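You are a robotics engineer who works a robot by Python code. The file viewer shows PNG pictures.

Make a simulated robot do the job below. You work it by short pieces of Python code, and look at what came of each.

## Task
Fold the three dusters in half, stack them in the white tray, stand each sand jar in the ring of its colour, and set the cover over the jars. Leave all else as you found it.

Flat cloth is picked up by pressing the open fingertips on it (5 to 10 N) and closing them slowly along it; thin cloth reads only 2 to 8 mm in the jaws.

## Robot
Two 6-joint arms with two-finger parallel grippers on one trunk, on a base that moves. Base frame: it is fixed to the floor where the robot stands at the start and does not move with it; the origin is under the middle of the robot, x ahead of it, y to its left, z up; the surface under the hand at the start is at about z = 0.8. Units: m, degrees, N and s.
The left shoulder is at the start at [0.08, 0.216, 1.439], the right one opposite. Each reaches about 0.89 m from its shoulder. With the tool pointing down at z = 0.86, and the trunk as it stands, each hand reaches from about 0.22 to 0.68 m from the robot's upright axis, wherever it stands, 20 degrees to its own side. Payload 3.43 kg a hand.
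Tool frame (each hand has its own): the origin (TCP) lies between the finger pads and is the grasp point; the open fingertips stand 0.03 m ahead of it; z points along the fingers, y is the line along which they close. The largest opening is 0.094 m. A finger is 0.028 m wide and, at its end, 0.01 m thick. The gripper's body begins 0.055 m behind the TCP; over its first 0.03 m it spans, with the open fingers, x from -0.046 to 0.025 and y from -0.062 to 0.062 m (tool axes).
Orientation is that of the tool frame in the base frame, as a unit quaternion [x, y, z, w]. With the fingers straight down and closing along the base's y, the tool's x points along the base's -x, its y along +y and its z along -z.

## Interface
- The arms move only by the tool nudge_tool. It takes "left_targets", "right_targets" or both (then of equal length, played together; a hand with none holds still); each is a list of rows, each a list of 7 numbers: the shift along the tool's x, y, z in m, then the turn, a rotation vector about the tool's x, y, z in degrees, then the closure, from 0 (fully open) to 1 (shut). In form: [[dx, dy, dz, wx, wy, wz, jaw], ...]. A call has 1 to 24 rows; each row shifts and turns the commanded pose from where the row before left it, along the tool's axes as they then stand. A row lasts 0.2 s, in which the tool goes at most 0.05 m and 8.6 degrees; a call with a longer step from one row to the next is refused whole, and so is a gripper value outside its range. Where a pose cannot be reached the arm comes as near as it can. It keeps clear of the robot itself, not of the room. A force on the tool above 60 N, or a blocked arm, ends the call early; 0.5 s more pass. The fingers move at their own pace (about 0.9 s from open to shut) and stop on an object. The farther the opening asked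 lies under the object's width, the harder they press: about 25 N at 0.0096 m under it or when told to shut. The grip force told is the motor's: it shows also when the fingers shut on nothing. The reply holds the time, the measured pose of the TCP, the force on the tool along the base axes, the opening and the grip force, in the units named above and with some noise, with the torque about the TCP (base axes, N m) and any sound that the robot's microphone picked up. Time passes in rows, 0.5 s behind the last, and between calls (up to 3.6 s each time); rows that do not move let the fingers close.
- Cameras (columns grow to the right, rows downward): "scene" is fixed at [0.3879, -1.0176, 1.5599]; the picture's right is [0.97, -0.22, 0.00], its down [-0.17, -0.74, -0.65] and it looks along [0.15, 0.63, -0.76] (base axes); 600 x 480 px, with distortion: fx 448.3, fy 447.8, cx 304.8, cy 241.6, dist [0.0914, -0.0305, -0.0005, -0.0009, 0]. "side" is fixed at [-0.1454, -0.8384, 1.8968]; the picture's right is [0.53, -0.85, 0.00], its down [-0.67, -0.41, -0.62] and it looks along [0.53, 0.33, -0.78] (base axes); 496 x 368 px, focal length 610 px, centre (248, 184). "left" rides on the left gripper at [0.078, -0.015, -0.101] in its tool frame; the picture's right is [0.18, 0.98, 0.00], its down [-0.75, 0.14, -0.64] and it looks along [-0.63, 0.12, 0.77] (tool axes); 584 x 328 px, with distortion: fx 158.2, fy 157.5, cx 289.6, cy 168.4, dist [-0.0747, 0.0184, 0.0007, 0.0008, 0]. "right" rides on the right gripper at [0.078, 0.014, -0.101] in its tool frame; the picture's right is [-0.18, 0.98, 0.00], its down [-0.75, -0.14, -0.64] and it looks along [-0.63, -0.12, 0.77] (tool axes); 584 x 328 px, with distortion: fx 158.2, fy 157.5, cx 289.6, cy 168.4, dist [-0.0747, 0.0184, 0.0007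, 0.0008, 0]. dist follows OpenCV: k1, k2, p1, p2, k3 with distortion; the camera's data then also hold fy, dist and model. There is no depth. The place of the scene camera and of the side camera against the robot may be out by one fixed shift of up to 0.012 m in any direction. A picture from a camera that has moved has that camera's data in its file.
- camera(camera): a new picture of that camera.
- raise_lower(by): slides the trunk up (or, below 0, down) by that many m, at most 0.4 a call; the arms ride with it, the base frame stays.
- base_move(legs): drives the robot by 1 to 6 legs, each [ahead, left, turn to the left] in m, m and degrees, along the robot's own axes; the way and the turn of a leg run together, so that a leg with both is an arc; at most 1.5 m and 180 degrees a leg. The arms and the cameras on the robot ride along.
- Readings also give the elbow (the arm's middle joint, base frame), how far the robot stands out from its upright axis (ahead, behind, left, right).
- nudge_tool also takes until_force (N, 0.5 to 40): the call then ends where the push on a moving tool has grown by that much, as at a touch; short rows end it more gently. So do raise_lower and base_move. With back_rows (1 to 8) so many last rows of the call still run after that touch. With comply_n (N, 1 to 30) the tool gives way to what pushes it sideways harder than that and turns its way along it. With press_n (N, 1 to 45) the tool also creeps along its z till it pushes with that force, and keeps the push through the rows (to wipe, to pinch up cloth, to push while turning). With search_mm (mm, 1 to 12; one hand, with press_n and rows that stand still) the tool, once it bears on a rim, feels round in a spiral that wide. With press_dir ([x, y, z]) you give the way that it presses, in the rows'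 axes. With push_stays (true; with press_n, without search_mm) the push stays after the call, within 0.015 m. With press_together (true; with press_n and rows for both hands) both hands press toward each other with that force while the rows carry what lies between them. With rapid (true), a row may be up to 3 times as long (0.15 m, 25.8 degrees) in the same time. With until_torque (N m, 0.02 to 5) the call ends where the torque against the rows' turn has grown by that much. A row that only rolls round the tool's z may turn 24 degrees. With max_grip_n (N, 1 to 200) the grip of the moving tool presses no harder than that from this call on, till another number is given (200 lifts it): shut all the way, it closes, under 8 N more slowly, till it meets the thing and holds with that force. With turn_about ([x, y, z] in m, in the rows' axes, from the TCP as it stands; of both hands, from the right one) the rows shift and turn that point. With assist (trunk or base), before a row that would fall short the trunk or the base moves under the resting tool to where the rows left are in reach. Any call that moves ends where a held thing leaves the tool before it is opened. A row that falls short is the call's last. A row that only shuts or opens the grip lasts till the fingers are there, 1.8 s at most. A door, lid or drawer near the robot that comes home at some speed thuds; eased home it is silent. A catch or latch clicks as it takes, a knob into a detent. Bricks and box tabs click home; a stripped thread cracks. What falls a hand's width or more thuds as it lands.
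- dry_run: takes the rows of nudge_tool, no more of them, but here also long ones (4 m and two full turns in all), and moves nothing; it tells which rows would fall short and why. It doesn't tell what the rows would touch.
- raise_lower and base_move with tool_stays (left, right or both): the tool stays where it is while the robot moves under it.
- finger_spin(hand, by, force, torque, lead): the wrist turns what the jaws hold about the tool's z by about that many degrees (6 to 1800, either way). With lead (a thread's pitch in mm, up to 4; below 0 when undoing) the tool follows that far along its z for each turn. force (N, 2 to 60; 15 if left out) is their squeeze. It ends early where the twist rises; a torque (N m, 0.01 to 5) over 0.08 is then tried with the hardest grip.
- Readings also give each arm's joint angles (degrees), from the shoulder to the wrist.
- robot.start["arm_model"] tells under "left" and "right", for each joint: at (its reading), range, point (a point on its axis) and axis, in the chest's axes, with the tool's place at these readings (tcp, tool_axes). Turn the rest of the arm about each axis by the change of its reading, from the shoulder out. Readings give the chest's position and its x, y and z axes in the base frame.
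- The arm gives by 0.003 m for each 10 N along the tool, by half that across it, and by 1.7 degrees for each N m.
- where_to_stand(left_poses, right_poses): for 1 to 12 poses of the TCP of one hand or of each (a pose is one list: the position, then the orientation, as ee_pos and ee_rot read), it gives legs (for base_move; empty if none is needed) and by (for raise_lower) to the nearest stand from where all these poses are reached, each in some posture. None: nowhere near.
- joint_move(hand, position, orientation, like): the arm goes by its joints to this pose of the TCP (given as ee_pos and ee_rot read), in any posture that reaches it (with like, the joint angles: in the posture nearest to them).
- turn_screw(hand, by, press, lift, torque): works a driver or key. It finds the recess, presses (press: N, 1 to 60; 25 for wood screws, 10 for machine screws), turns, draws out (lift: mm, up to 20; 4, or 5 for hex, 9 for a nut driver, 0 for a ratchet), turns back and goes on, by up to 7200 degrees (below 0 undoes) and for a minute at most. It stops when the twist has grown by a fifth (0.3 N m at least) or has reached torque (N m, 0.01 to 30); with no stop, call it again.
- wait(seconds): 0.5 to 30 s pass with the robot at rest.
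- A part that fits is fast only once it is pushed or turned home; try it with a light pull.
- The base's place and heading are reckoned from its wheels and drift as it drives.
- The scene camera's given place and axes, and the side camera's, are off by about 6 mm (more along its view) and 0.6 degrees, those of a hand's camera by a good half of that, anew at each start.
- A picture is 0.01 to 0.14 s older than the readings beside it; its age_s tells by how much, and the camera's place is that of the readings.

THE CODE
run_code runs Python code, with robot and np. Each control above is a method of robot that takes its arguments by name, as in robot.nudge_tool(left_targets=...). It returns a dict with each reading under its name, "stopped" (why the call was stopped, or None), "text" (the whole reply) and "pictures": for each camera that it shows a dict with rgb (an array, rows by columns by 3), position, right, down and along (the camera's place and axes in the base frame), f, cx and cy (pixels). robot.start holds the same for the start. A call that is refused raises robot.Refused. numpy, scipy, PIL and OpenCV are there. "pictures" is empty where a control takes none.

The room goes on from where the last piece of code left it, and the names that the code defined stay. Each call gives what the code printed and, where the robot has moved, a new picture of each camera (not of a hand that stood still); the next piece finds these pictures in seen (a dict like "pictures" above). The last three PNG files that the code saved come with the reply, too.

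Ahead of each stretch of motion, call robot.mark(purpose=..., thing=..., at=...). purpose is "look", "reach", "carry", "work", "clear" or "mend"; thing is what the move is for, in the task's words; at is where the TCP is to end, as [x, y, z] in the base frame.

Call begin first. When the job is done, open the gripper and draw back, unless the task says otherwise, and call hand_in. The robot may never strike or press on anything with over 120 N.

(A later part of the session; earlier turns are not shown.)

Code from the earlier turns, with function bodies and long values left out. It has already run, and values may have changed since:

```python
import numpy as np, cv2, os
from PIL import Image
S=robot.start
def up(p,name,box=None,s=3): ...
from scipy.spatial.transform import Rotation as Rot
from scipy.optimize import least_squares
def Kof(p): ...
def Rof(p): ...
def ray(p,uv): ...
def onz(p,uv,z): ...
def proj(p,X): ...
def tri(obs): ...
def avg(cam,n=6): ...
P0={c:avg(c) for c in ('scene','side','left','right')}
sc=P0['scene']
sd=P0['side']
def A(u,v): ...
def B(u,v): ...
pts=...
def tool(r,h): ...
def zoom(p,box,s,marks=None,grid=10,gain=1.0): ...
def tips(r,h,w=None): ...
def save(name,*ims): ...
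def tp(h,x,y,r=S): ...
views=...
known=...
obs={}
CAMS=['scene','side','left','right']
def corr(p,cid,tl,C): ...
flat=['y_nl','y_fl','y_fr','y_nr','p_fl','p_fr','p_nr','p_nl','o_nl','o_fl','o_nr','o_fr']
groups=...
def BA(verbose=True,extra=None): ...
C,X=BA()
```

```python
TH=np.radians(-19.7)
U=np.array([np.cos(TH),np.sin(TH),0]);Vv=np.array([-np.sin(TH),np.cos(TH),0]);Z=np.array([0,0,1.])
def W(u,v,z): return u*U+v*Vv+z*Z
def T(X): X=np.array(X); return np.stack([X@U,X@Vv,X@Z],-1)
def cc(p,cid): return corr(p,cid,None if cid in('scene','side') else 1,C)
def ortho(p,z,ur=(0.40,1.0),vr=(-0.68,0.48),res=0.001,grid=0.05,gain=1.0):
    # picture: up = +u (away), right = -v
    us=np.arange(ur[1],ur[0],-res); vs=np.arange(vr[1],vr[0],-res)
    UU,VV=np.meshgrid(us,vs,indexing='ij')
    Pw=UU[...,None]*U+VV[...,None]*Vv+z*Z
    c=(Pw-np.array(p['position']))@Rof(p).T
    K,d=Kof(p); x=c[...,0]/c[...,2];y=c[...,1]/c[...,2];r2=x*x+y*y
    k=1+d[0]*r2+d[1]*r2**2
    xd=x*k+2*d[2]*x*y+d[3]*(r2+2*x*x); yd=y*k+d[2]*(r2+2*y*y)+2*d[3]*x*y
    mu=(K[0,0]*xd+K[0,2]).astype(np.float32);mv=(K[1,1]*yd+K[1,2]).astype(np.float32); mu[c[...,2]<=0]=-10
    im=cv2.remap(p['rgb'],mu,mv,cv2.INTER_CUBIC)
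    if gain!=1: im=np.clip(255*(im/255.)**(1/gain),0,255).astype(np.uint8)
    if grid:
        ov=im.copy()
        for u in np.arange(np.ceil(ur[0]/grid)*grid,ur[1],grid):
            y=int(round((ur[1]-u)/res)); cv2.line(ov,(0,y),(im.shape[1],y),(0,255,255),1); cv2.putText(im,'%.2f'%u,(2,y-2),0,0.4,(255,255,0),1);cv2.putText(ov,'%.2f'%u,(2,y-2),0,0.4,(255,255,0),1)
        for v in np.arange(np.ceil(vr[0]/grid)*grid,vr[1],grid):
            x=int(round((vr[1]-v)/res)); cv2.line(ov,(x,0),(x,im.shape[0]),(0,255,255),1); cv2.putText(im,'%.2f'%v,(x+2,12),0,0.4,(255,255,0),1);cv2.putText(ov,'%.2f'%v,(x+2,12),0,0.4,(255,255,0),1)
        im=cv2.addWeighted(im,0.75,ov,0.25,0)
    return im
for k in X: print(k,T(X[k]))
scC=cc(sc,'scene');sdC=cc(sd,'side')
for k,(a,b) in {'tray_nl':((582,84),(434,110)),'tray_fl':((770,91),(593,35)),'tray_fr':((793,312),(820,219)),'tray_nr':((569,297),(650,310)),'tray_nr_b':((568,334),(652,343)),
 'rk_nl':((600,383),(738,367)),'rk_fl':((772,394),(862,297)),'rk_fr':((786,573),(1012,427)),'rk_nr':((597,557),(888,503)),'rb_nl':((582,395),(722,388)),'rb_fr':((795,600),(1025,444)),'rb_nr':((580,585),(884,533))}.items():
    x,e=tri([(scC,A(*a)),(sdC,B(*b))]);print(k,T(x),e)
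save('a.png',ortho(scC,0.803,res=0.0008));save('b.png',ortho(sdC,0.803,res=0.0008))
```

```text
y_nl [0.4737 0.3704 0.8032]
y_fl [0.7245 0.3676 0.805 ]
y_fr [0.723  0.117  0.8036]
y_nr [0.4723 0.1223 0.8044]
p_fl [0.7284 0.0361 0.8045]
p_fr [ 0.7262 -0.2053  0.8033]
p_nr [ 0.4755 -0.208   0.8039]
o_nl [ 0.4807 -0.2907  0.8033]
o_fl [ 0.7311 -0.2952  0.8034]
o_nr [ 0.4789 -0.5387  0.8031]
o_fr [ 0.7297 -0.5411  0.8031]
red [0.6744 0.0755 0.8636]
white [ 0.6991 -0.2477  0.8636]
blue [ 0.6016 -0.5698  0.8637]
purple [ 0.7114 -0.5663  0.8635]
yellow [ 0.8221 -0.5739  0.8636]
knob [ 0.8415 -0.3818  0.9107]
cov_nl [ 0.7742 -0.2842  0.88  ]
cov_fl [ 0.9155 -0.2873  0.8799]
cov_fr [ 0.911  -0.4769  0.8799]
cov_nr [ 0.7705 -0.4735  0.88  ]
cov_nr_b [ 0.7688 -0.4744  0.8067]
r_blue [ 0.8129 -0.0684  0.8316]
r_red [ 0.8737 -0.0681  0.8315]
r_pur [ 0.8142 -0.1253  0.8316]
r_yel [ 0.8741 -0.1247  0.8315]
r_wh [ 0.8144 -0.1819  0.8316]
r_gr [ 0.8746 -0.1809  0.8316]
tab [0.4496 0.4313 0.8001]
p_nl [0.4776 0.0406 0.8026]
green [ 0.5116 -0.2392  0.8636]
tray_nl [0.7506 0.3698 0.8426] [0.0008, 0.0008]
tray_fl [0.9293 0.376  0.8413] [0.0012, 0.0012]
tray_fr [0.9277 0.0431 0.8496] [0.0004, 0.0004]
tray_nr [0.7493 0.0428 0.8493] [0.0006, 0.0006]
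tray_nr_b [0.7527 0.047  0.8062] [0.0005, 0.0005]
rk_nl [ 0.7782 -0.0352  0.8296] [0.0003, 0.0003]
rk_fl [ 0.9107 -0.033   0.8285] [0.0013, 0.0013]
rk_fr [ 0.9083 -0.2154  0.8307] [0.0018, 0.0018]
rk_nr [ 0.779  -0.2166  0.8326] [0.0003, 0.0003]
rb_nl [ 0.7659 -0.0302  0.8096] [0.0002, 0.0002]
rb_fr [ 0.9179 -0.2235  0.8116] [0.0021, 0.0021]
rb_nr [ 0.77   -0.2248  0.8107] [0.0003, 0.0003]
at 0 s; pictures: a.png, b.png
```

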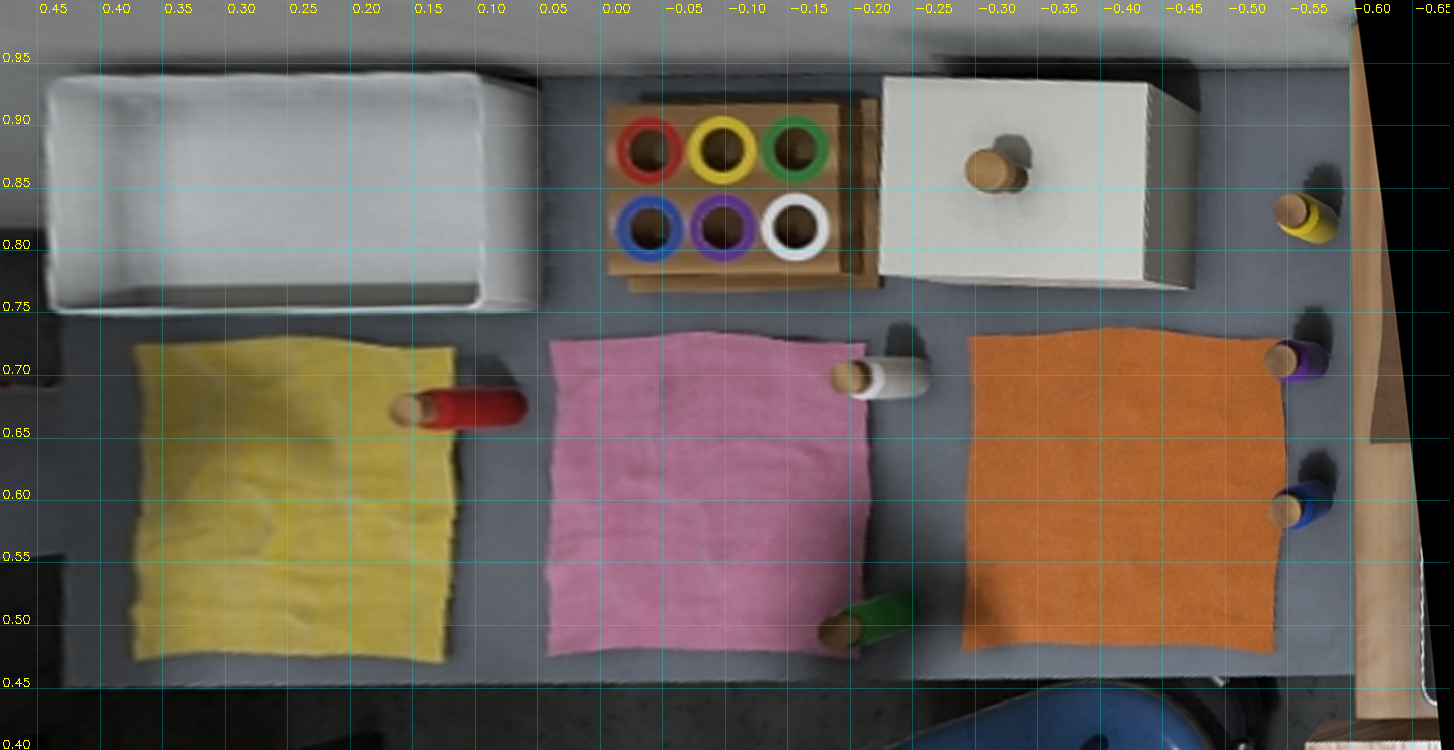

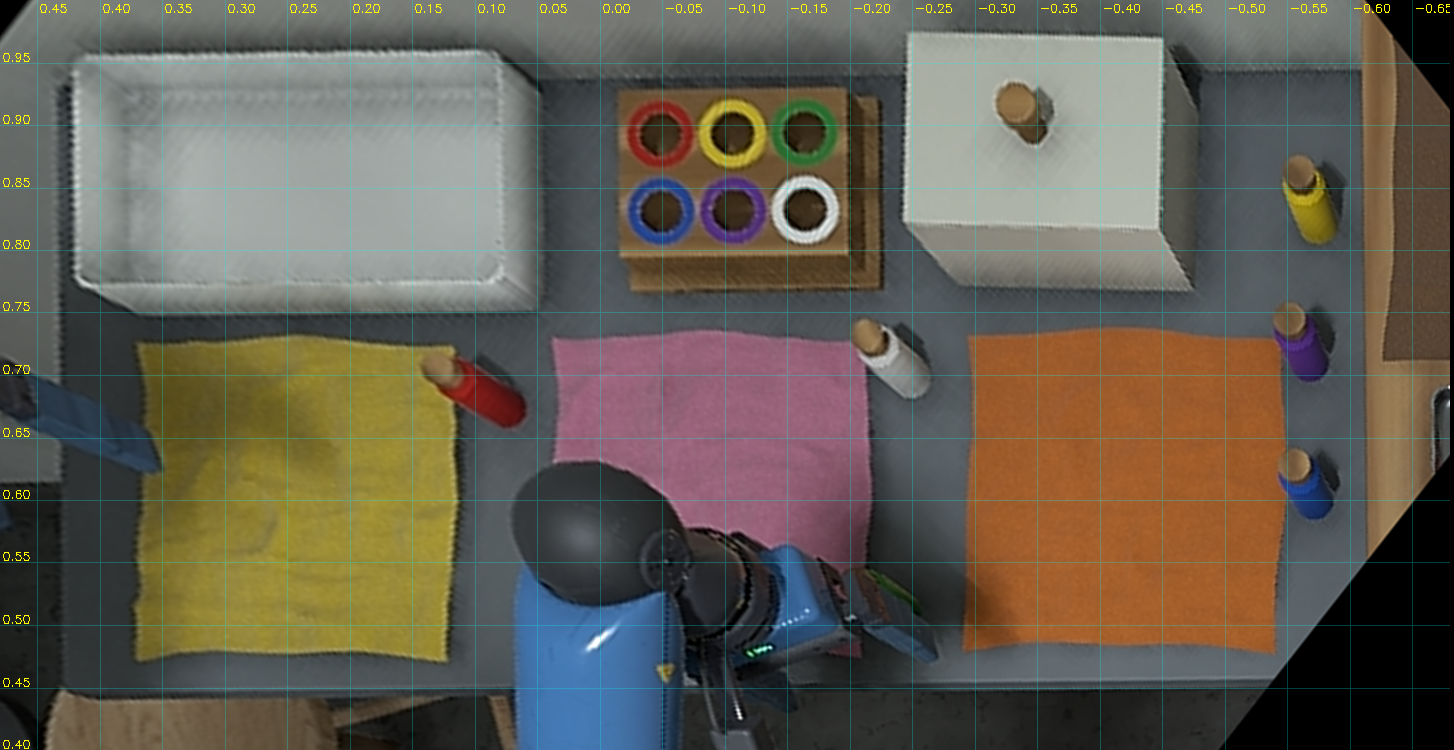

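```python
save('a.png',zoom(sc,(0,200,330,480),4,grid=20,gain=1.8))
save('b.png',zoom(sd,(0,50,170,250),4,grid=20,gain=1.8),zoom(sd,(340,220,496,368),5,grid=20,gain=1.5))
l0=cc(P0['left'],'left');r0=cc(P0['right'],'right')
save('c.png',ortho(scC,0.0,ur=(-0.5,1.0),vr=(-0.8,0.9),res=0.003,grid=0.1,gain=1.8),ortho(r0,0.0,ur=(-0.5,1.0),vr=(-0.8,0.9),res=0.003,grid=0.1,gain=1.8),ortho(sdC,0.0,ur=(-0.5,1.0),vr=(-0.8,0.9),res=0.003,grid=0.1,gain=1.8))
```

```text
at 0 s; pictures: a.png, b.png, c.png
```

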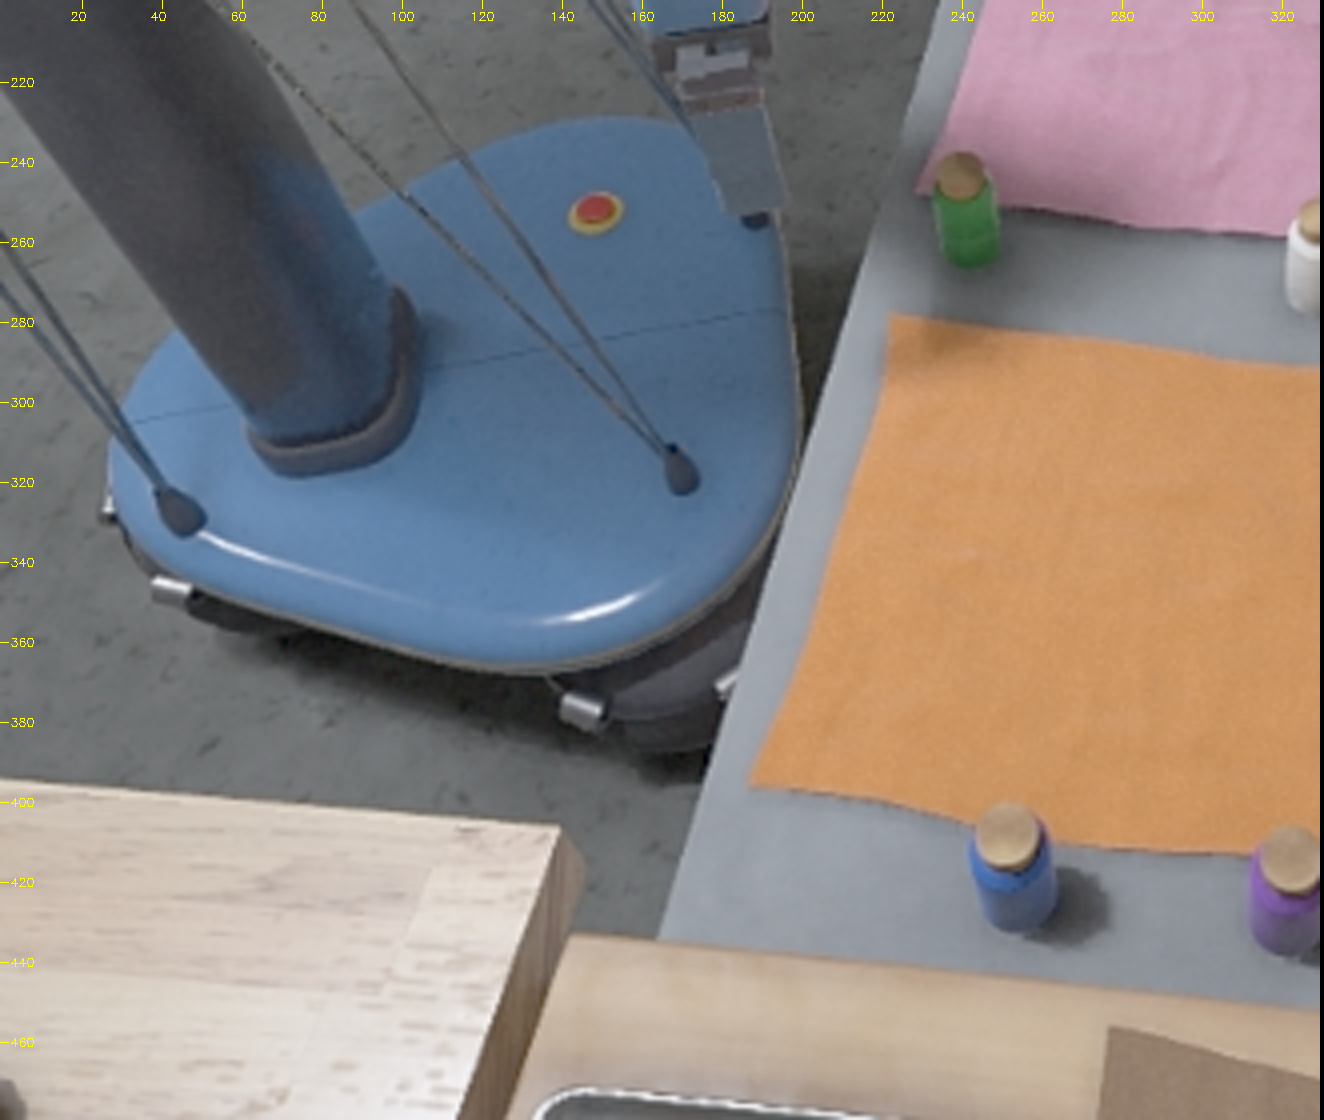

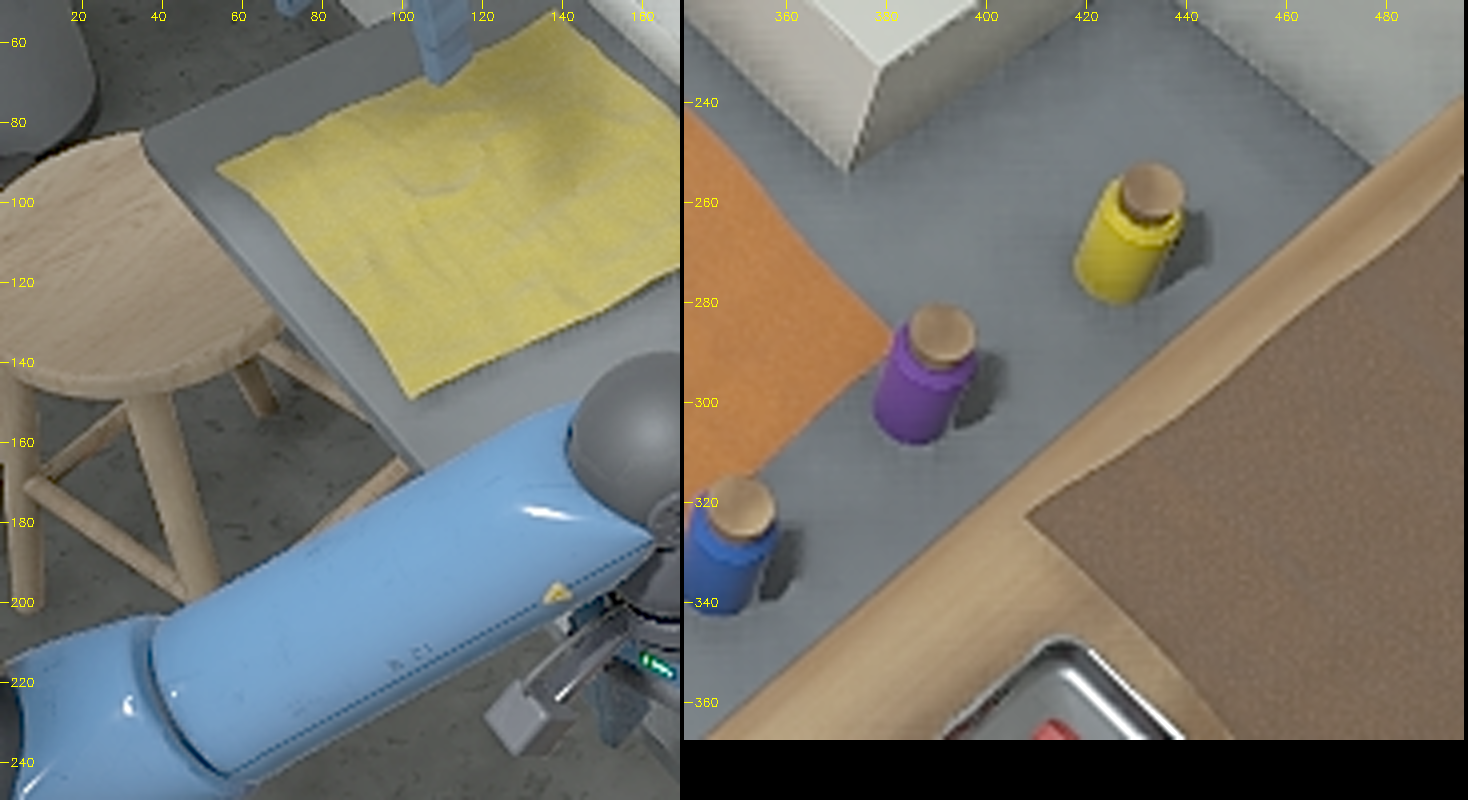

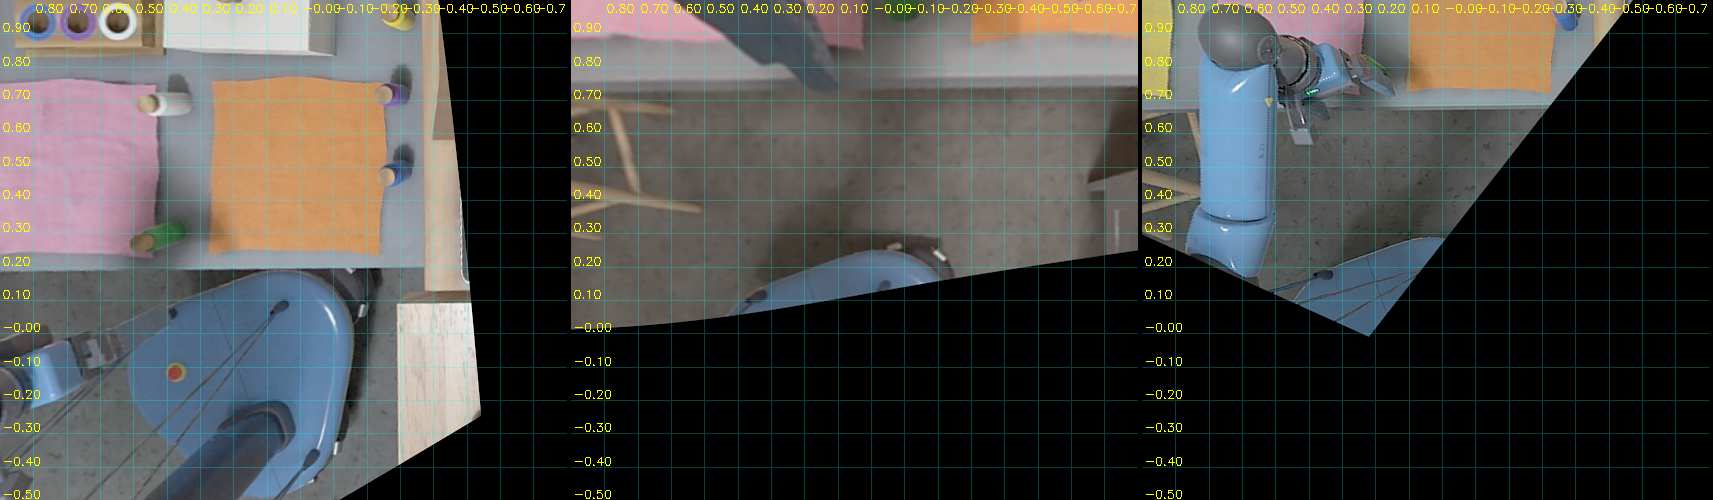

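```python
x,e=tri([(scC,(139.3,406)),(r0,B(672,162))]);print('counter top corner',T(x),e)
x,e=tri([(scC,(145.5,416)),(r0,B(672,148))]);print('counter low corner',T(x),e)
x,e=tri([(scC,(276.5,456)),(sdC,(408,323))]);print('mat corner',T(x),e)
x,e=tri([(scC,(141.5,433)),(r0,B(77,288))]);print('wood table corner?',T(x),e)
for z in (0.8,): print('table end',T(onz(r0,B(283,280),z)),T(onz(r0,B(460,590),z)))
save('a.png',zoom(r0,(0,0,260,290),5,grid=20,gain=1.8))
AM=S['arm_model']
def fk(h,q):
    m=AM[h]; R=np.eye(3);t=np.zeros(3);P=[]
    for i in range(7):
        p=np.array(m['point'][i]);a=np.array(m['axis'][i]); P.append(R@p+t)
        if np.linalg.norm(a)<.5: continue
        Ri=Rot.from_rotvec(a/np.linalg.norm(a)*np.radians(q[i]-m['at'][i])).as_matrix()
        t=R@(p-Ri@p)+t; R=R@Ri
    return R@np.array(m['tcp'])+t, R@np.array(m['tool_axes']).T, np.array(P)
for h in('left','right'):
    print(fk(h,[0,0,0,0,0,0,0]))
    print(fk(h,[0,0,0,90,0,-90,0]))
```

```text
counter top corner [ 0.3617 -0.4721  0.6022] [0.0416, 0.0416]
counter low corner [ 0.36   -0.4812  0.5583] [0.0347, 0.0347]
mat corner [ 0.6541 -0.647   0.9148] [0.0007, 0.0007]
wood table corner? [ 0.4513 -0.6196  0.8621] [0.0049, 0.0049]
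table end [ 0.4611 -0.6052  0.8   ] [ 0.7349 -0.6116  0.8   ]
(array([ 0.0799,  0.2157, -0.8848]), array([[-1.    ,  0.0001,  0.0001],
       [ 0.0001,  1.    , -0.0001],
       [-0.    , -0.0001, -1.    ]]), array([[ 0.0797,  0.2158,  0.1021],
       [ 0.0797,  0.2157,  0.0002],
       [ 0.0797,  0.2157, -0.1085],
       [ 0.1168,  0.2157, -0.3622],
       [ 0.0798,  0.2157, -0.4638],
       [ 0.0799,  0.2157, -0.6798],
       [ 0.0799,  0.2157, -0.7498]]))
(array([ 0.4344,  0.2157, -0.6042]), array([[-1.    ,  0.0001,  0.0001],
       [ 0.0001,  1.    , -0.0001],
       [-0.    , -0.0001, -1.    ]]), array([[ 0.0797,  0.2158,  0.1021],
       [ 0.0797,  0.2157,  0.0002],
       [ 0.0797,  0.2157, -0.1085],
       [ 0.1168,  0.2157, -0.3622],
       [ 0.2184,  0.2157, -0.3993],
       [ 0.4343,  0.2157, -0.3992],
       [ 0.4344,  0.2157, -0.4692]]))
(array([ 0.0799, -0.2155, -0.8847]), array([[-1.    ,  0.0002,  0.0002],
       [ 0.0002,  1.    ,  0.    ],
       [-0.0002,  0.    , -1.    ]]), array([[ 0.0797, -0.2155,  0.1021],
       [ 0.0797, -0.2155,  0.0002],
       [ 0.0798, -0.2155, -0.1085],
       [ 0.1168, -0.2156, -0.3622],
       [ 0.0798, -0.2156, -0.4638],
       [ 0.0798, -0.2156, -0.6797],
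       [ 0.0799, -0.2156, -0.7497]]))
(array([ 0.4344, -0.2155, -0.6041]), array([[-1.    ,  0.0001,  0.0002],
       [ 0.0001,  1.    , -0.    ],
       [-0.0002, -0.    , -1.    ]]), array([[ 0.0797, -0.2155,  0.1021],
       [ 0.0797, -0.2155,  0.0002],
       [ 0.0798, -0.2155, -0.1085],
       [ 0.1168, -0.2156, -0.3622],
       [ 0.2184, -0.2156, -0.3992],
       [ 0.4343, -0.2156, -0.3991],
       [ 0.4344, -0.2156, -0.4691]]))
at 0 s; pictures: a.png
```

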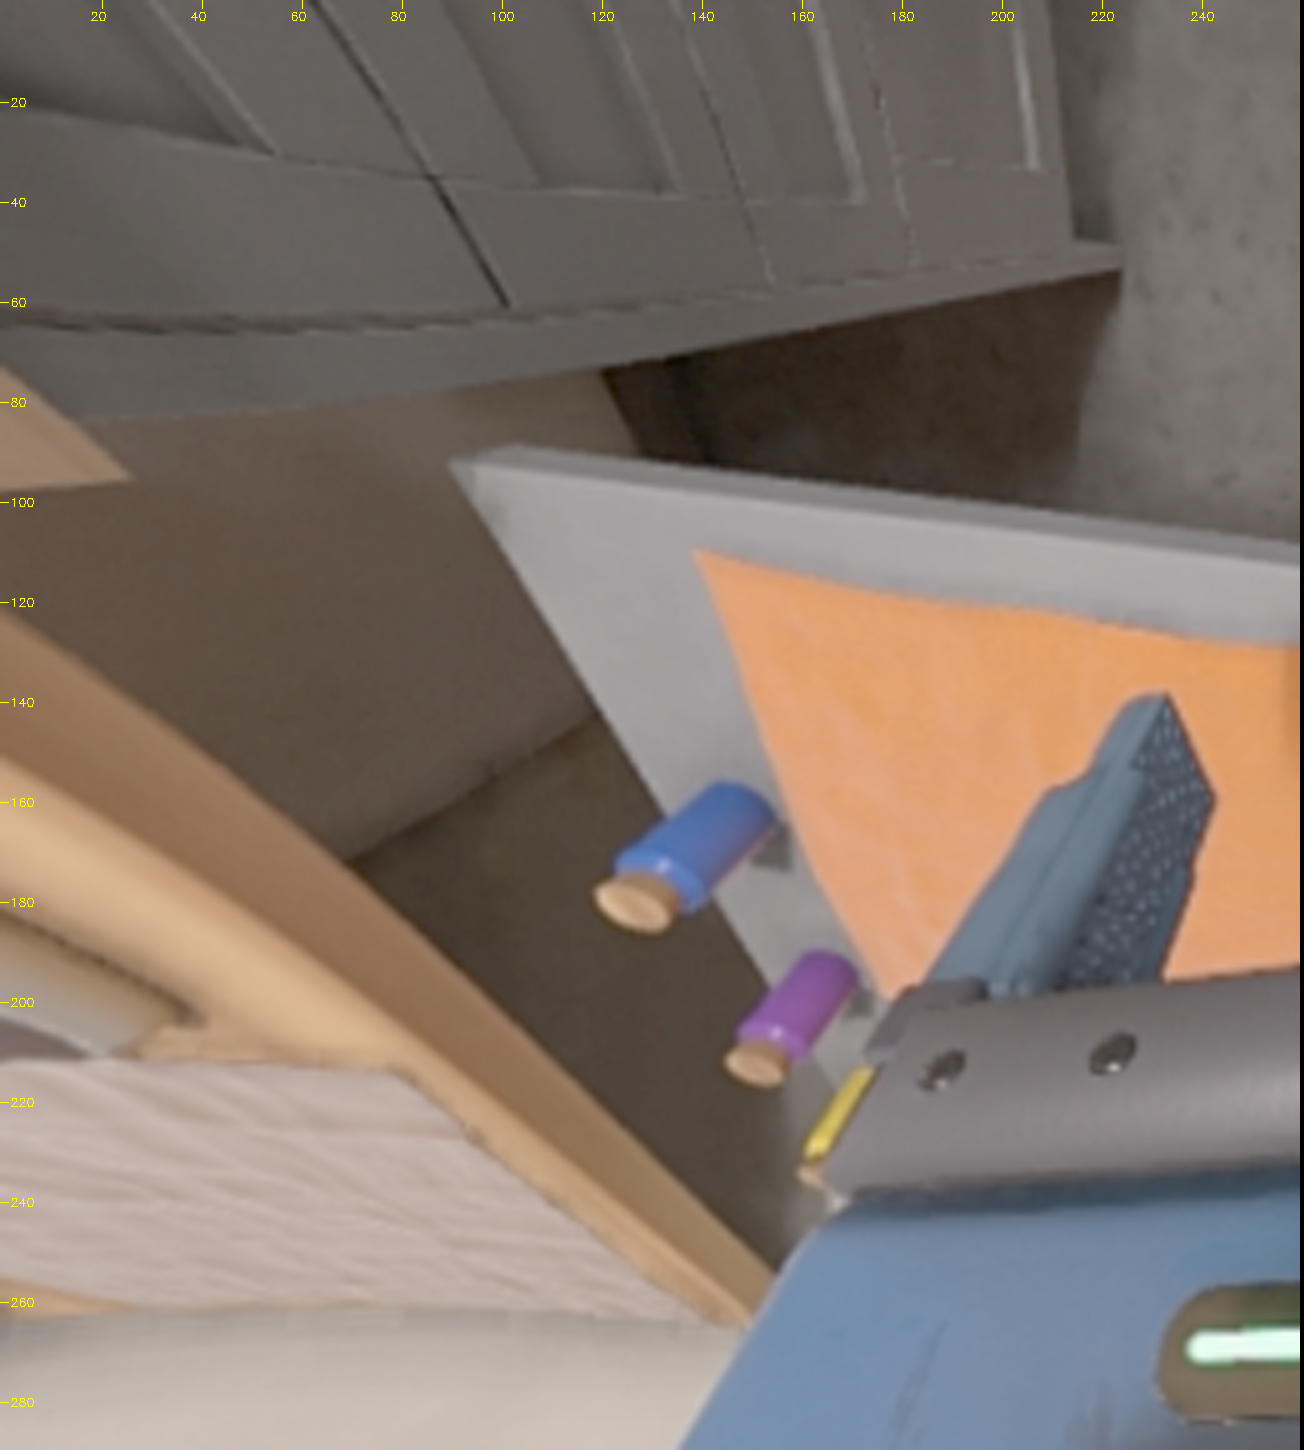

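```python
print('wood corner',T(onz(scC,(141.5,433),0.912)),T(onz(scC,(497,475),0.912)),'counter',T(onz(scC,(139.3,406),0.90)),T(onz(scC,(139.3,406),0.95)))
def Rtool(az,tilt=0.,tdir=0.):
    # az: direction of tool x in table frame (deg from +u towards +v); tilt: fingers lean towards direction tdir (deg from +u)
    a=np.radians(az); x=np.cos(a)*U+np.sin(a)*Vv; z=-Z; R=np.stack([x,np.cross(z,x),z],1)
    d=np.cos(np.radians(tdir))*U+np.sin(np.radians(tdir))*Vv
    return Rot.from_rotvec(np.cross(-Z,d)*np.radians(tilt)).as_matrix()@R
L1=np.hypot(.0371,.3624);L2=np.hypot(.037,.3176);O1=np.arctan2(.0371,.3624);O2=np.arctan2(.037,.3176)
def ik(h,pos,R,st):
    u0,v0,psi,dz=st; sg=1 if h=='left' else -1
    hd=TH+np.radians(psi); Rb=Rot.from_rotvec([0,0,hd]).as_matrix()
    sh=W(u0,v0,1.439+dz)+Rb@np.array([.0797,sg*.2156,0])
    w=Rb.T@(pos-0.205*R[:,2]-sh); Rl=Rb.T@R
    yaw=np.arctan2(w[1],w[0]); r=np.hypot(w[0],w[1]); D=np.linalg.norm(w)
    Dc=min(D,L1+L2-1e-6)
    bend=np.pi-np.arccos(np.clip((L1**2+L2**2-Dc**2)/(2*L1*L2),-1,1))
    a1=np.arctan2(r,-w[2])-np.arccos(np.clip((L1**2+Dc**2-L2**2)/(2*L1*Dc),-1,1))
    q1=a1-O1;q3=bend+O1+O2; fa=q1+q3
    f=np.array([np.sin(fa)*np.cos(yaw),np.sin(fa)*np.sin(yaw),-np.cos(fa)])
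    q5=np.degrees(np.arccos(np.clip(f@Rl[:,2],-1,1)))
    el=sh+Rb@(L1*np.array([np.sin(a1)*np.cos(yaw),np.sin(a1)*np.sin(yaw),-np.cos(a1)]))
    return dict(D=D,yaw=np.degrees(yaw),q1=np.degrees(q1),q3=np.degrees(q3),q5=q5,el=T(el))
def marg(k): return min((0.678-k['D'])/0.003,115-k['q5'],147-k['q3'])   # 1 unit = 1 deg or 3 mm
def tipP(u,v,z,R): return W(u,v,z)-0.03*R[:,2]
def poses(tl=28):
    Ps=[]
    for nm,vc in(('y',.245),('p',-.085),('o',-.416)):
        for h,sg in(('left',1),('right',-1)):
            for u,z,t in((.602,.80,0),(.602,.90,10),(.65,.985,tl)):
                R=Rtool(90*sg,t);Ps.append((nm+h+str(z),h,tipP(u,vc+sg*.095,z,R),R))
    for h,sg in(('left',1),('right',-1)):
        for u,z in((.90,.97),(.905,.91),(.81,.81)):
            R=Rtool(90*sg,tl);Ps.append(('t'+h+str(z),h,tipP(u,.2+sg*.095,z,R),R))
    R=Rtool(180)
    for nm,h,u,v in(('jy','right',.822,-.574),('jg','right',.512,-.239),('jb','right',.60,-.57),('rr','left',.874,-.068),('ry','right',.874,-.125),('jr','left',.674,.075)):
        for z in(.84,.90): Ps.append((nm+str(z),h,tipP(u,v,z,R),R))
    for v in(-.38,-.125):
        for z in(.885,.975): Ps.append(('cov'+str(z),'right',tipP(.843,v,z,R),R))
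    return Ps
Ps=poses()
from scipy.optimize import minimize
def cost(st): return -min(marg(ik(h,p,R,st)) for n,h,p,R in Ps)
best=min((minimize(cost,x0,method='Nelder-Mead',options=dict(initial_simplex=np.array(x0)+np.vstack([np.zeros(4),np.diag([.03,.03,5,.03])]))) for x0 in([.24,-.08,0,-.06],[.2,-.05,5,-.08],[.26,-.1,5,0])),key=lambda s:s.fun)
print(best.x,best.fun)
for n,h,p,R in Ps:
    k=ik(h,p,R,best.x); print(n,round(marg(k),1),{a:np.round(b,2) for a,b in k.items()})
print(ik('left',*tool(S,'left'),(0,0,19.7,0)))
```

```text
wood corner [ 0.4651 -0.6358  0.912 ] [ 0.9424 -0.6321  0.912 ] counter [ 0.4439 -0.5965  0.9   ] [ 0.4637 -0.6136  0.95  ]
[  0.4324  -0.0305 -19.3068   0.0562] -7.168344541887251
yleft0.8 38.7 {'D': np.float64(0.5), 'yaw': np.float64(102.49), 'q1': np.float64(-22.6), 'q3': np.float64(98.86), 'q5': np.float64(76.27), 'el': array([0.57, 0.04, 1.15])}
yleft0.9 21.3 {'D': np.float64(0.41), 'yaw': np.float64(114.54), 'q1': np.float64(-25.89), 'q3': np.float64(118.68), 'q5': np.float64(93.65), 'el': array([0.59, 0.02, 1.15])}
yleft0.985 7.2 {'D': np.float64(0.36), 'yaw': np.float64(120.77), 'q1': np.float64(-25.04), 'q3': np.float64(129.12), 'q5': np.float64(107.77), 'el': array([0.6 , 0.03, 1.15])}
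yright0.8 13.2 {'D': np.float64(0.64), 'yaw': np.float64(87.32), 'q1': np.float64(18.38), 'q3': np.float64(54.68), 'q5': np.float64(73.06), 'el': array([ 0.49, -0.12,  1.16])}
yright0.9 24.2 {'D': np.float64(0.56), 'yaw': np.float64(92.38), 'q1': np.float64(11.66), 'q3': np.float64(82.06), 'q5': np.float64(90.77), 'el': array([ 0.47, -0.16,  1.15])}
yright0.985 18.4 {'D': np.float64(0.52), 'yaw': np.float64(95.17), 'q1': np.float64(11.18), 'q3': np.float64(93.67), 'q5': np.float64(96.63), 'el': array([ 0.46, -0.16,  1.15])}
pleft0.8 42.3 {'D': np.float64(0.48), 'yaw': np.float64(-61.09), 'q1': np.float64(-30.79), 'q3': np.float64(103.47), 'q5': np.float64(72.68), 'el': array([0.55, 0.3 , 1.16])}
pleft0.9 23.5 {'D': np.float64(0.39), 'yaw': np.float64(-78.07), 'q1': np.float64(-35.2), 'q3': np.float64(123.53), 'q5': np.float64(89.63), 'el': array([0.6 , 0.32, 1.18])}
pleft0.985 9.2 {'D': np.float64(0.33), 'yaw': np.float64(-86.71), 'q1': np.float64(-34.95), 'q3': np.float64(134.39), 'q5': np.float64(105.82), 'el': array([0.63, 0.32, 1.18])}
pright0.8 39.3 {'D': np.float64(0.5), 'yaw': np.float64(45.17), 'q1': np.float64(-24.16), 'q3': np.float64(99.85), 'q5': np.float64(75.69), 'el': array([ 0.33, -0.31,  1.15])}
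pright0.9 24.3 {'D': np.float64(0.39), 'yaw': np.float64(52.05), 'q1': np.float64(-33.43), 'q3': np.float64(122.73), 'q5': np.float64(80.91), 'el': array([ 0.29, -0.35,  1.17])}
pright0.985 11.7 {'D': np.float64(0.33), 'yaw': np.float64(57.16), 'q1': np.float64(-37.05), 'q3': np.float64(135.29), 'q5': np.float64(76.09), 'el': array([ 0.29, -0.38,  1.18])}
oleft0.8 7.2 {'D': np.float64(0.66), 'yaw': np.float64(-67.86), 'q1': np.float64(24.39), 'q3': np.float64(45.19), 'q5': np.float64(69.59), 'el': array([ 0.59, -0.04,  1.18])}
oleft0.9 23.7 {'D': np.float64(0.59), 'yaw': np.float64(-72.86), 'q1': np.float64(18.44), 'q3': np.float64(72.52), 'q5': np.float64(91.32), 'el': array([ 0.57, -0.  ,  1.16])}
oleft0.985 12.3 {'D': np.float64(0.56), 'yaw': np.float64(-75.49), 'q1': np.float64(18.62), 'q3': np.float64(83.22), 'q5': np.float64(102.68), 'el': array([ 0.57, -0.  ,  1.16])}
oright0.8 35.8 {'D': np.float64(0.55), 'yaw': np.float64(-37.23), 'q1': np.float64(-6.56), 'q3': np.float64(85.75), 'q5': np.float64(79.19), 'el': array([ 0.43, -0.26,  1.13])}
oright0.9 23.2 {'D': np.float64(0.46), 'yaw': np.float64(-44.22), 'q1': np.float64(-12.1), 'q3': np.float64(108.45), 'q5': np.float64(91.84), 'el': array([ 0.42, -0.22,  1.13])}
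oright0.985 19.7 {'D': np.float64(0.41), 'yaw': np.float64(-48.29), 'q1': np.float64(-12.64), 'q3': np.float64(119.93), 'q5': np.float64(95.25), 'el': array([ 0.42, -0.22,  1.13])}
tleft0.97 27.6 {'D': np.float64(0.41), 'yaw': np.float64(54.45), 'q1': np.float64(-15.21), 'q3': np.float64(119.35), 'q5': np.float64(81.0), 'el': array([0.53, 0.11, 1.14])}
tleft0.91 38.7 {'D': np.float64(0.46), 'yaw': np.float64(53.82), 'q1': np.float64(-14.91), 'q3': np.float64(108.34), 'q5': np.float64(70.53), 'el': array([0.53, 0.11, 1.14])}
tleft0.81 51.9 {'D': np.float64(0.51), 'yaw': np.float64(70.16), 'q1': np.float64(-22.06), 'q3': np.float64(95.13), 'q5': np.float64(57.27), 'el': array([0.51, 0.07, 1.15])}
tright0.97 26.2 {'D': np.float64(0.6), 'yaw': np.float64(65.26), 'q1': np.float64(25.32), 'q3': np.float64(70.25), 'q5': np.float64(76.17), 'el': array([ 0.57, -0.12,  1.18])}
tright0.91 14.0 {'D': np.float64(0.64), 'yaw': np.float64(64.86), 'q1': np.float64(27.56), 'q3': np.float64(55.78), 'q5': np.float64(64.6), 'el': array([ 0.58, -0.12,  1.19])}
tright0.81 7.2 {'D': np.float64(0.66), 'yaw': np.float64(73.52), 'q1': np.float64(22.21), 'q3': np.float64(45.19), 'q5': np.float64(53.65), 'el': array([ 0.54, -0.12,  1.17])}
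jy0.84 9.0 {'D': np.float64(0.65), 'yaw': np.float64(-19.82), 'q1': np.float64(27.22), 'q3': np.float64(48.37), 'q5': np.float64(75.59), 'el': array([ 0.59, -0.39,  1.19])}
jy0.9 21.4 {'D': np.float64(0.61), 'yaw': np.float64(-19.82), 'q1': np.float64(23.84), 'q3': np.float64(64.96), 'q5': np.float64(88.79), 'el': array([ 0.58, -0.37,  1.18])}
jg0.84 31.6 {'D': np.float64(0.43), 'yaw': np.float64(35.03), 'q1': np.float64(-42.05), 'q3': np.float64(115.44), 'q5': np.float64(73.4), 'el': array([ 0.23, -0.32,  1.2 ])}
jg0.9 19.4 {'D': np.float64(0.37), 'yaw': np.float64(35.03), 'q1': np.float64(-45.26), 'q3': np.float64(127.65), 'q5': np.float64(82.39), 'el': array([ 0.21, -0.32,  1.21])}
jb0.84 28.7 {'D': np.float64(0.55), 'yaw': np.float64(-42.84), 'q1': np.float64(-0.21), 'q3': np.float64(86.47), 'q5': np.float64(86.26), 'el': array([ 0.45, -0.29,  1.13])}
jb0.9 17.8 {'D': np.float64(0.5), 'yaw': np.float64(-42.84), 'q1': np.float64(-1.03), 'q3': np.float64(98.19), 'q5': np.float64(97.15), 'el': array([ 0.45, -0.29,  1.13])}
rr0.84 29.1 {'D': np.float64(0.56), 'yaw': np.float64(-16.72), 'q1': np.float64(2.16), 'q3': np.float64(83.77), 'q5': np.float64(85.93), 'el': array([0.62, 0.12, 1.13])}
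rr0.9 18.1 {'D': np.float64(0.51), 'yaw': np.float64(-16.72), 'q1': np.float64(1.28), 'q3': np.float64(95.6), 'q5': np.float64(96.88), 'el': array([0.62, 0.12, 1.13])}
ry0.84 18.8 {'D': np.float64(0.62), 'yaw': np.float64(36.49), 'q1': np.float64(18.62), 'q3': np.float64(61.93), 'q5': np.float64(80.56), 'el': array([ 0.58, -0.22,  1.16])}
ry0.9 22.6 {'D': np.float64(0.58), 'yaw': np.float64(36.49), 'q1': np.float64(16.63), 'q3': np.float64(75.8), 'q5': np.float64(92.42), 'el': array([ 0.57, -0.22,  1.16])}
jr0.84 33.6 {'D': np.float64(0.44), 'yaw': np.float64(-17.68), 'q1': np.float64(-35.98), 'q3': np.float64(113.43), 'q5': np.float64(77.45), 'el': array([0.43, 0.26, 1.18])}
jr0.9 21.5 {'D': np.float64(0.38), 'yaw': np.float64(-17.68), 'q1': np.float64(-38.43), 'q3': np.float64(125.49), 'q5': np.float64(87.06), 'el': array([0.42, 0.26, 1.19])}
cov0.885 23.1 {'D': np.float64(0.57), 'yaw': np.float64(2.91), 'q1': np.float64(10.95), 'q3': np.float64(80.95), 'q5': np.float64(91.9), 'el': array([ 0.54, -0.29,  1.15])}
cov0.975 7.2 {'D': np.float64(0.51), 'yaw': np.float64(2.91), 'q1': np.float64(11.77), 'q3': np.float64(96.06), 'q5': np.float64(107.83), 'el': array([ 0.54, -0.29,  1.15])}
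cov0.885 23.4 {'D': np.float64(0.57), 'yaw': np.float64(37.71), 'q1': np.float64(11.74), 'q3': np.float64(79.9), 'q5': np.float64(91.64), 'el': array([ 0.54, -0.23,  1.15])}
cov0.975 7.4 {'D': np.float64(0.51), 'yaw': np.float64(37.71), 'q1': np.float64(12.5), 'q3': np.float64(95.07), 'q5': np.float64(107.57), 'el': array([ 0.55, -0.22,  1.15])}
{'D': np.float64(0.558997187486204), 'yaw': np.float64(-25.06179375315845), 'q1': np.float64(31.64144441679794), 'q3': np.float64(83.05174137323068), 'q5': np.float64(114.85228944679956), 'el': array([0.2231, 0.2091, 1.1499])}
at 0 s; pictures: none, as the robot has not moved
```

```python
x,e=tri([(scC,(169,317)),(r0,B(1042,12))]);print('anchor R',x,e)
x,e=tri([(scC,(188,254)),(r0,B(1265,40))]);print('anchor L',x,e)
for u0 in (.22,.25,.28):
  for psi in (-5,0,5,10):
    bb=None
    for v0 in np.arange(-.16,.02,.01):
        out={}
        for g in('y','p','o','t','j','r','c'):
            ms=[(min(marg(ik(h,p,R,(u0,v0,psi,dz))) for n,h,p,R in Ps if n[0]==g),dz) for dz in np.arange(-.14,.05,.02)]
            out[g]=max(ms)
        m=min(o[0] for o in out.values())
        if bb is None or m>bb[0]: bb=(m,v0,out)
    print(u0,psi,round(bb[0],1),round(bb[1],2),{g:(round(float(a),1),round(float(b),2)) for g,(a,b) in bb[2].items()})
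```

```text
anchor R [ 0.1527 -0.1722  0.3074] [0.0019, 0.0019]
anchor L [0.2206 0.1251 0.2544] [0.0029, 0.0029]
0.22 -5 -2.7 -0.09 {'y': (4.8, -0.06), 'p': (21.2, 0.04), 'o': (9.8, -0.02), 't': (-2.7, -0.14), 'j': (-1.8, -0.04), 'r': (4.8, -0.14), 'c': (5.5, -0.04)}
0.22 0 1.4 -0.09 {'y': (7.0, -0.04), 'p': (23.9, 0.04), 'o': (8.9, -0.04), 't': (3.3, -0.14), 'j': (1.4, -0.04), 'r': (8.2, -0.12), 'c': (7.5, 0.0)}
0.22 5 5.0 -0.11 {'y': (6.9, -0.04), 'p': (23.2, 0.04), 'o': (8.7, -0.04), 't': (5.2, -0.14), 'j': (5.0, -0.02), 'r': (5.2, -0.14), 'c': (8.0, 0.02)}
0.22 10 2.6 -0.15 {'y': (5.5, -0.06), 'p': (23.6, 0.04), 'o': (9.6, -0.02), 't': (2.6, -0.14), 'j': (7.7, 0.0), 'r': (3.2, -0.14), 'c': (7.6, 0.02)}
0.25 -5 2.7 -0.09 {'y': (7.3, -0.04), 'p': (17.8, 0.04), 'o': (12.4, -0.02), 't': (4.7, -0.14), 'j': (2.7, -0.02), 'r': (6.7, -0.08), 'c': (7.6, 0.0)}
0.25 0 5.8 -0.11 {'y': (6.7, -0.04), 'p': (19.2, 0.04), 'o': (12.4, -0.02), 't': (6.3, -0.14), 'j': (5.8, 0.0), 'r': (10.7, -0.08), 'c': (8.5, 0.02)}
0.25 5 7.8 -0.12 {'y': (8.6, -0.04), 'p': (20.6, 0.04), 'o': (12.3, -0.02), 't': (10.1, -0.14), 'j': (7.8, 0.0), 'r': (8.2, -0.08), 'c': (9.9, 0.04)}
0.25 10 6.0 -0.16 {'y': (6.0, -0.06), 'p': (21.6, 0.04), 'o': (12.6, 0.0), 't': (7.0, -0.14), 'j': (11.1, 0.02), 'r': (6.7, -0.1), 'c': (8.1, 0.04)}
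0.28 -5 7.2 -0.1 {'y': (7.2, -0.04), 'p': (14.3, 0.04), 'o': (14.7, 0.0), 't': (8.6, -0.14), 'j': (7.6, 0.0), 'r': (8.8, -0.06), 'c': (10.0, 0.04)}
0.28 0 7.9 -0.1 {'y': (9.2, -0.02), 'p': (16.5, 0.04), 'o': (12.0, -0.02), 't': (13.2, -0.12), 'j': (7.9, 0.02), 'r': (13.7, -0.04), 'c': (9.0, 0.04)}
0.28 5 7.7 -0.09 {'y': (11.9, -0.02), 'p': (15.5, 0.04), 'o': (9.8, -0.02), 't': (17.6, -0.1), 'j': (9.8, 0.02), 'r': (8.7, -0.06), 'c': (7.7, 0.04)}
0.28 10 6.2 -0.11 {'y': (12.0, -0.02), 'p': (14.7, 0.04), 'o': (10.6, -0.02), 't': (19.9, -0.1), 'j': (11.2, 0.04), 'r': (6.9, -0.06), 'c': (6.2, 0.04)}
at 0 s; pictures: none, as the robot has not moved
```

```python
from scipy.spatial.transform import Slerp
LAST=dict(S)
def upd(r):
    global LAST
    LAST={**LAST,**r}; return r
def cur(h): return tool(LAST,h)
def jaw(w): return float(np.clip(1-w/0.094,0,1))
JAW={'left':0.,'right':0.}
def dense(wps,rad=0.04,n=40):
    # wps: list of (p,R,jaw); corners are rounded; returns function of s in [0,len-1]
    P=np.array([w[0] for w in wps]);N=len(wps)-1
    ss=np.linspace(0,N,N*n+1)
    pos=np.stack([np.interp(ss,np.arange(N+1),P[:,i]) for i in range(3)],1)
    rads=rad if hasattr(rad,'__len__') else [rad]*(N+1)
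    for k in range(1,N):
        la=np.linalg.norm(P[k]-P[k-1]);lb=np.linalg.norm(P[k+1]-P[k])
        if min(la,lb)<1e-4 or rads[k]<=0: continue
        fa=min(.5,rads[k]/la);fb=min(.5,rads[k]/lb)
        a=P[k]+(P[k-1]-P[k])*fa;b=P[k]+(P[k+1]-P[k])*fb
        for i,s in enumerate(ss):
            if k-fa<s<k+fb:
                t=.5*(s-(k-fa))/fa if s<k else .5+.5*(s-k)/fb
                pos[i]=(1-t)**2*a+2*t*(1-t)*P[k]+t*t*b
    Rs=Slerp(np.arange(N+1),Rot.from_matrix([w[1] for w in wps]))(ss)
    js=np.interp(ss,np.arange(N+1),[w[2] for w in wps])
    return ss,pos,Rs,js
def plan(paths,v=0.04,w=7.5,rad=0.04,start=None,ease=(True,True),vs=None):
    # paths: {hand:[(p,R,jaw),...]} without the start; vs: speed per segment (m/row)
    D={}
    for h,wp in paths.items():
        p,R=(start or {}).get(h,cur(h))[:2]; D[h]=dense([(p,R,JAW[h])]+list(wp),rad)
    ss=next(iter(D.values()))[0]; dt=np.zeros(len(ss)-1)+1e-5
    vv=np.full(len(dt),v) if vs is None else np.array(vs)[np.minimum(ss[:-1].astype(int),len(vs)-1)]
    for h,(s_,pos,Rs,js) in D.items():
        dt=np.maximum(dt,np.linalg.norm(np.diff(pos,axis=0),axis=1)/vv)
        dt=np.maximum(dt,np.degrees((Rs[:-1].inv()*Rs[1:]).magnitude())/w)
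        dt=np.maximum(dt,np.abs(np.diff(js))/0.22)
    t=np.r_[0,np.cumsum(dt)];Tt=t[-1]
    n=int(np.ceil(Tt+0.55*ease[0]+0.55*ease[1]));n=max(n,1)
    st=np.ones(n)
    if n>=3:
        if ease[0]: st[0]=.45
        if ease[1]: st[-1]=.45
    tk=np.r_[0,np.cumsum(st)]/st.sum()*Tt; sk=np.interp(tk,t,ss)
    out={}
    for h,(s_,pos,Rs,js) in D.items():
        Pk=np.stack([np.interp(sk,ss,pos[:,i]) for i in range(3)],1);Rk=Slerp(ss,Rs)(np.clip(sk,0,ss[-1])).as_matrix();jk=np.interp(sk,ss,js)
        out[h]=(Pk,Rk,jk)
    return out
def rows_of(Pk,Rk,jk):
    return [[*map(float,Rk[i].T@(Pk[i+1]-Pk[i])),*map(float,np.degrees(Rot.from_matrix(Rk[i].T@Rk[i+1]).as_rotvec())),float(np.clip(jk[i+1],0,1))] for i in range(len(Pk)-1)]
def show(r=None):
    r=r or LAST
    for h in('left','right'):
        p,R=tool(r,h); print(h,'tip',T(p+0.03*R[:,2]),'z',T(R[:,2]).round(3),'F',r[h+'_wrist_force'],'w',r[h+'_grip_width'],r[h+'_grasp_force'],r[h+'_joint angles'])
    print('t',r['t'],'stopped',r['stopped'],'chest',r['chest position'],'base',r['robot x, y, heading'])
    extra=[l for l in r['text'].split('\n') if not any(l.startswith(k) for k in('t:','left_','right_','trunk travel','robot x','stands out','chest '))]
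    if extra: print('TEXT:',extra)
def run(pl,**kw):
    rows={h:rows_of(*pl[h]) for h in pl}; n=len(next(iter(rows.values())))
    nc=int(np.ceil(n/24)); cuts=np.linspace(0,n,nc+1).round().astype(int)
    for a,b in zip(cuts[:-1],cuts[1:]):
        r=upd(robot.nudge_tool(**{h+'_targets':rows[h][a:b] for h in rows},**kw))
        for h in rows: JAW[h]=rows[h][b-1][6]
        if r['stopped']: break
    return r
def dry(pl):
    rows={h:rows_of(*pl[h]) for h in pl}
    return robot.dry_run(**{h+'_targets':rows[h][:24] for h in rows})['text']
def dry_wps(paths):
    rows={}
    for h,wp in paths.items():
        p,R=cur(h); rows[h+'_targets']=rows_of([p]+[w[0] for w in wp],[R]+[w[1] for w in wp],[0]+[w[2] for w in wp])
    return robot.dry_run(**rows)['text']
ST=(0.295,-0.10,3.0)
def base_T(x,y,hd): return np.array([x,y,0.]),Rot.from_rotvec([0,0,np.radians(hd)]).as_matrix()
b1=base_T(*W(ST[0],ST[1],0)[:2],np.degrees(TH)+ST[2]); b0=base_T(0.0004,-0.0008,0.0)
def rel(p,R): return b0[0]+b0[1]@b1[1].T@(p-b1[0]), b0[1]@b1[1].T@R
HS=(('left',1),('right',-1)); OFF=0.09
def pair(u,vc,z,t,j,off=None):
    off=OFF if off is None else off
    return {h:(tipP(u,vc+sg*off,z,Rtool(90*sg,t)),Rtool(90*sg,t),j) for h,sg in HS}
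def seq(*ps): return {h:[p[h] for p in ps] for h in ps[0]}
for dz in(0,-.02,-.04,-.06):
    print(dz,{g:round(float(min(marg(ik(h,p,R,(*ST,dz))) for n,h,p,R in Ps if n[0]==g)),1) for g in 'ypotjrc'})
sq=seq(pair(.605,-.416,.94,0,.4),pair(.605,-.416,.80,0,.4),pair(.605,-.416,.90,10,.4),pair(.66,-.40,.985,25,.4),pair(.70,-.1,.985,25,.4),pair(.75,.2,.985,25,.4),pair(.90,.2,.97,25,.4),pair(.905,.2,.90,25,.4),pair(.81,.2,.81,25,.4),pair(.75,.2,.95,15,.4),pair(.6,.245,.9,0,.4),pair(.6,.245,.8,0,.4))
print(dry_wps({h:[(*rel(p,R),j) for p,R,j in sq[h]] for h in sq}))
```

```text
0 {'y': 9.3, 'p': 9.6, 'o': 11.5, 't': 2.6, 'j': 7.5, 'r': 7.8, 'c': 0.3}
-0.02 {'y': 11.4, 'p': 6.7, 'o': 11.7, 't': 6.7, 'j': 3.8, 'r': 11.4, 'c': -2.9}
-0.04 {'y': 7.6, 'p': 4.0, 'o': 7.9, 't': 10.1, 'j': 0.1, 'r': 11.7, 'c': -6.1}
-0.06 {'y': 3.8, 'p': 1.4, 'o': 4.0, 't': 12.9, 'j': -3.7, 'r': 8.4, 'c': -9.3}
left hand would fall short: row 1, 2, 3, 4, 5 (row 1: the arm would meet the robot's body; short by 0.07 m and 18.0 degrees; another posture of the arm reaches the last pose; with assist the robot looks for a place from which the rows are in reach)
right hand would fall short: row 3, 4, 5, 6, 7, 8, 9, 10, 11, 12 (row 3: the arm would meet the robot's body; short by 0.02 m and 2.0 degrees; no clear posture reaches the last pose from here; it does with the base 0.0 m ahead and 0.1 to the left; it does with the tool turned by [30.0, -2.0, 0.0] degrees about the base axes; with assist the robot looks for a place from which the rows are in reach)
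at 0 s; pictures: scene, side
```

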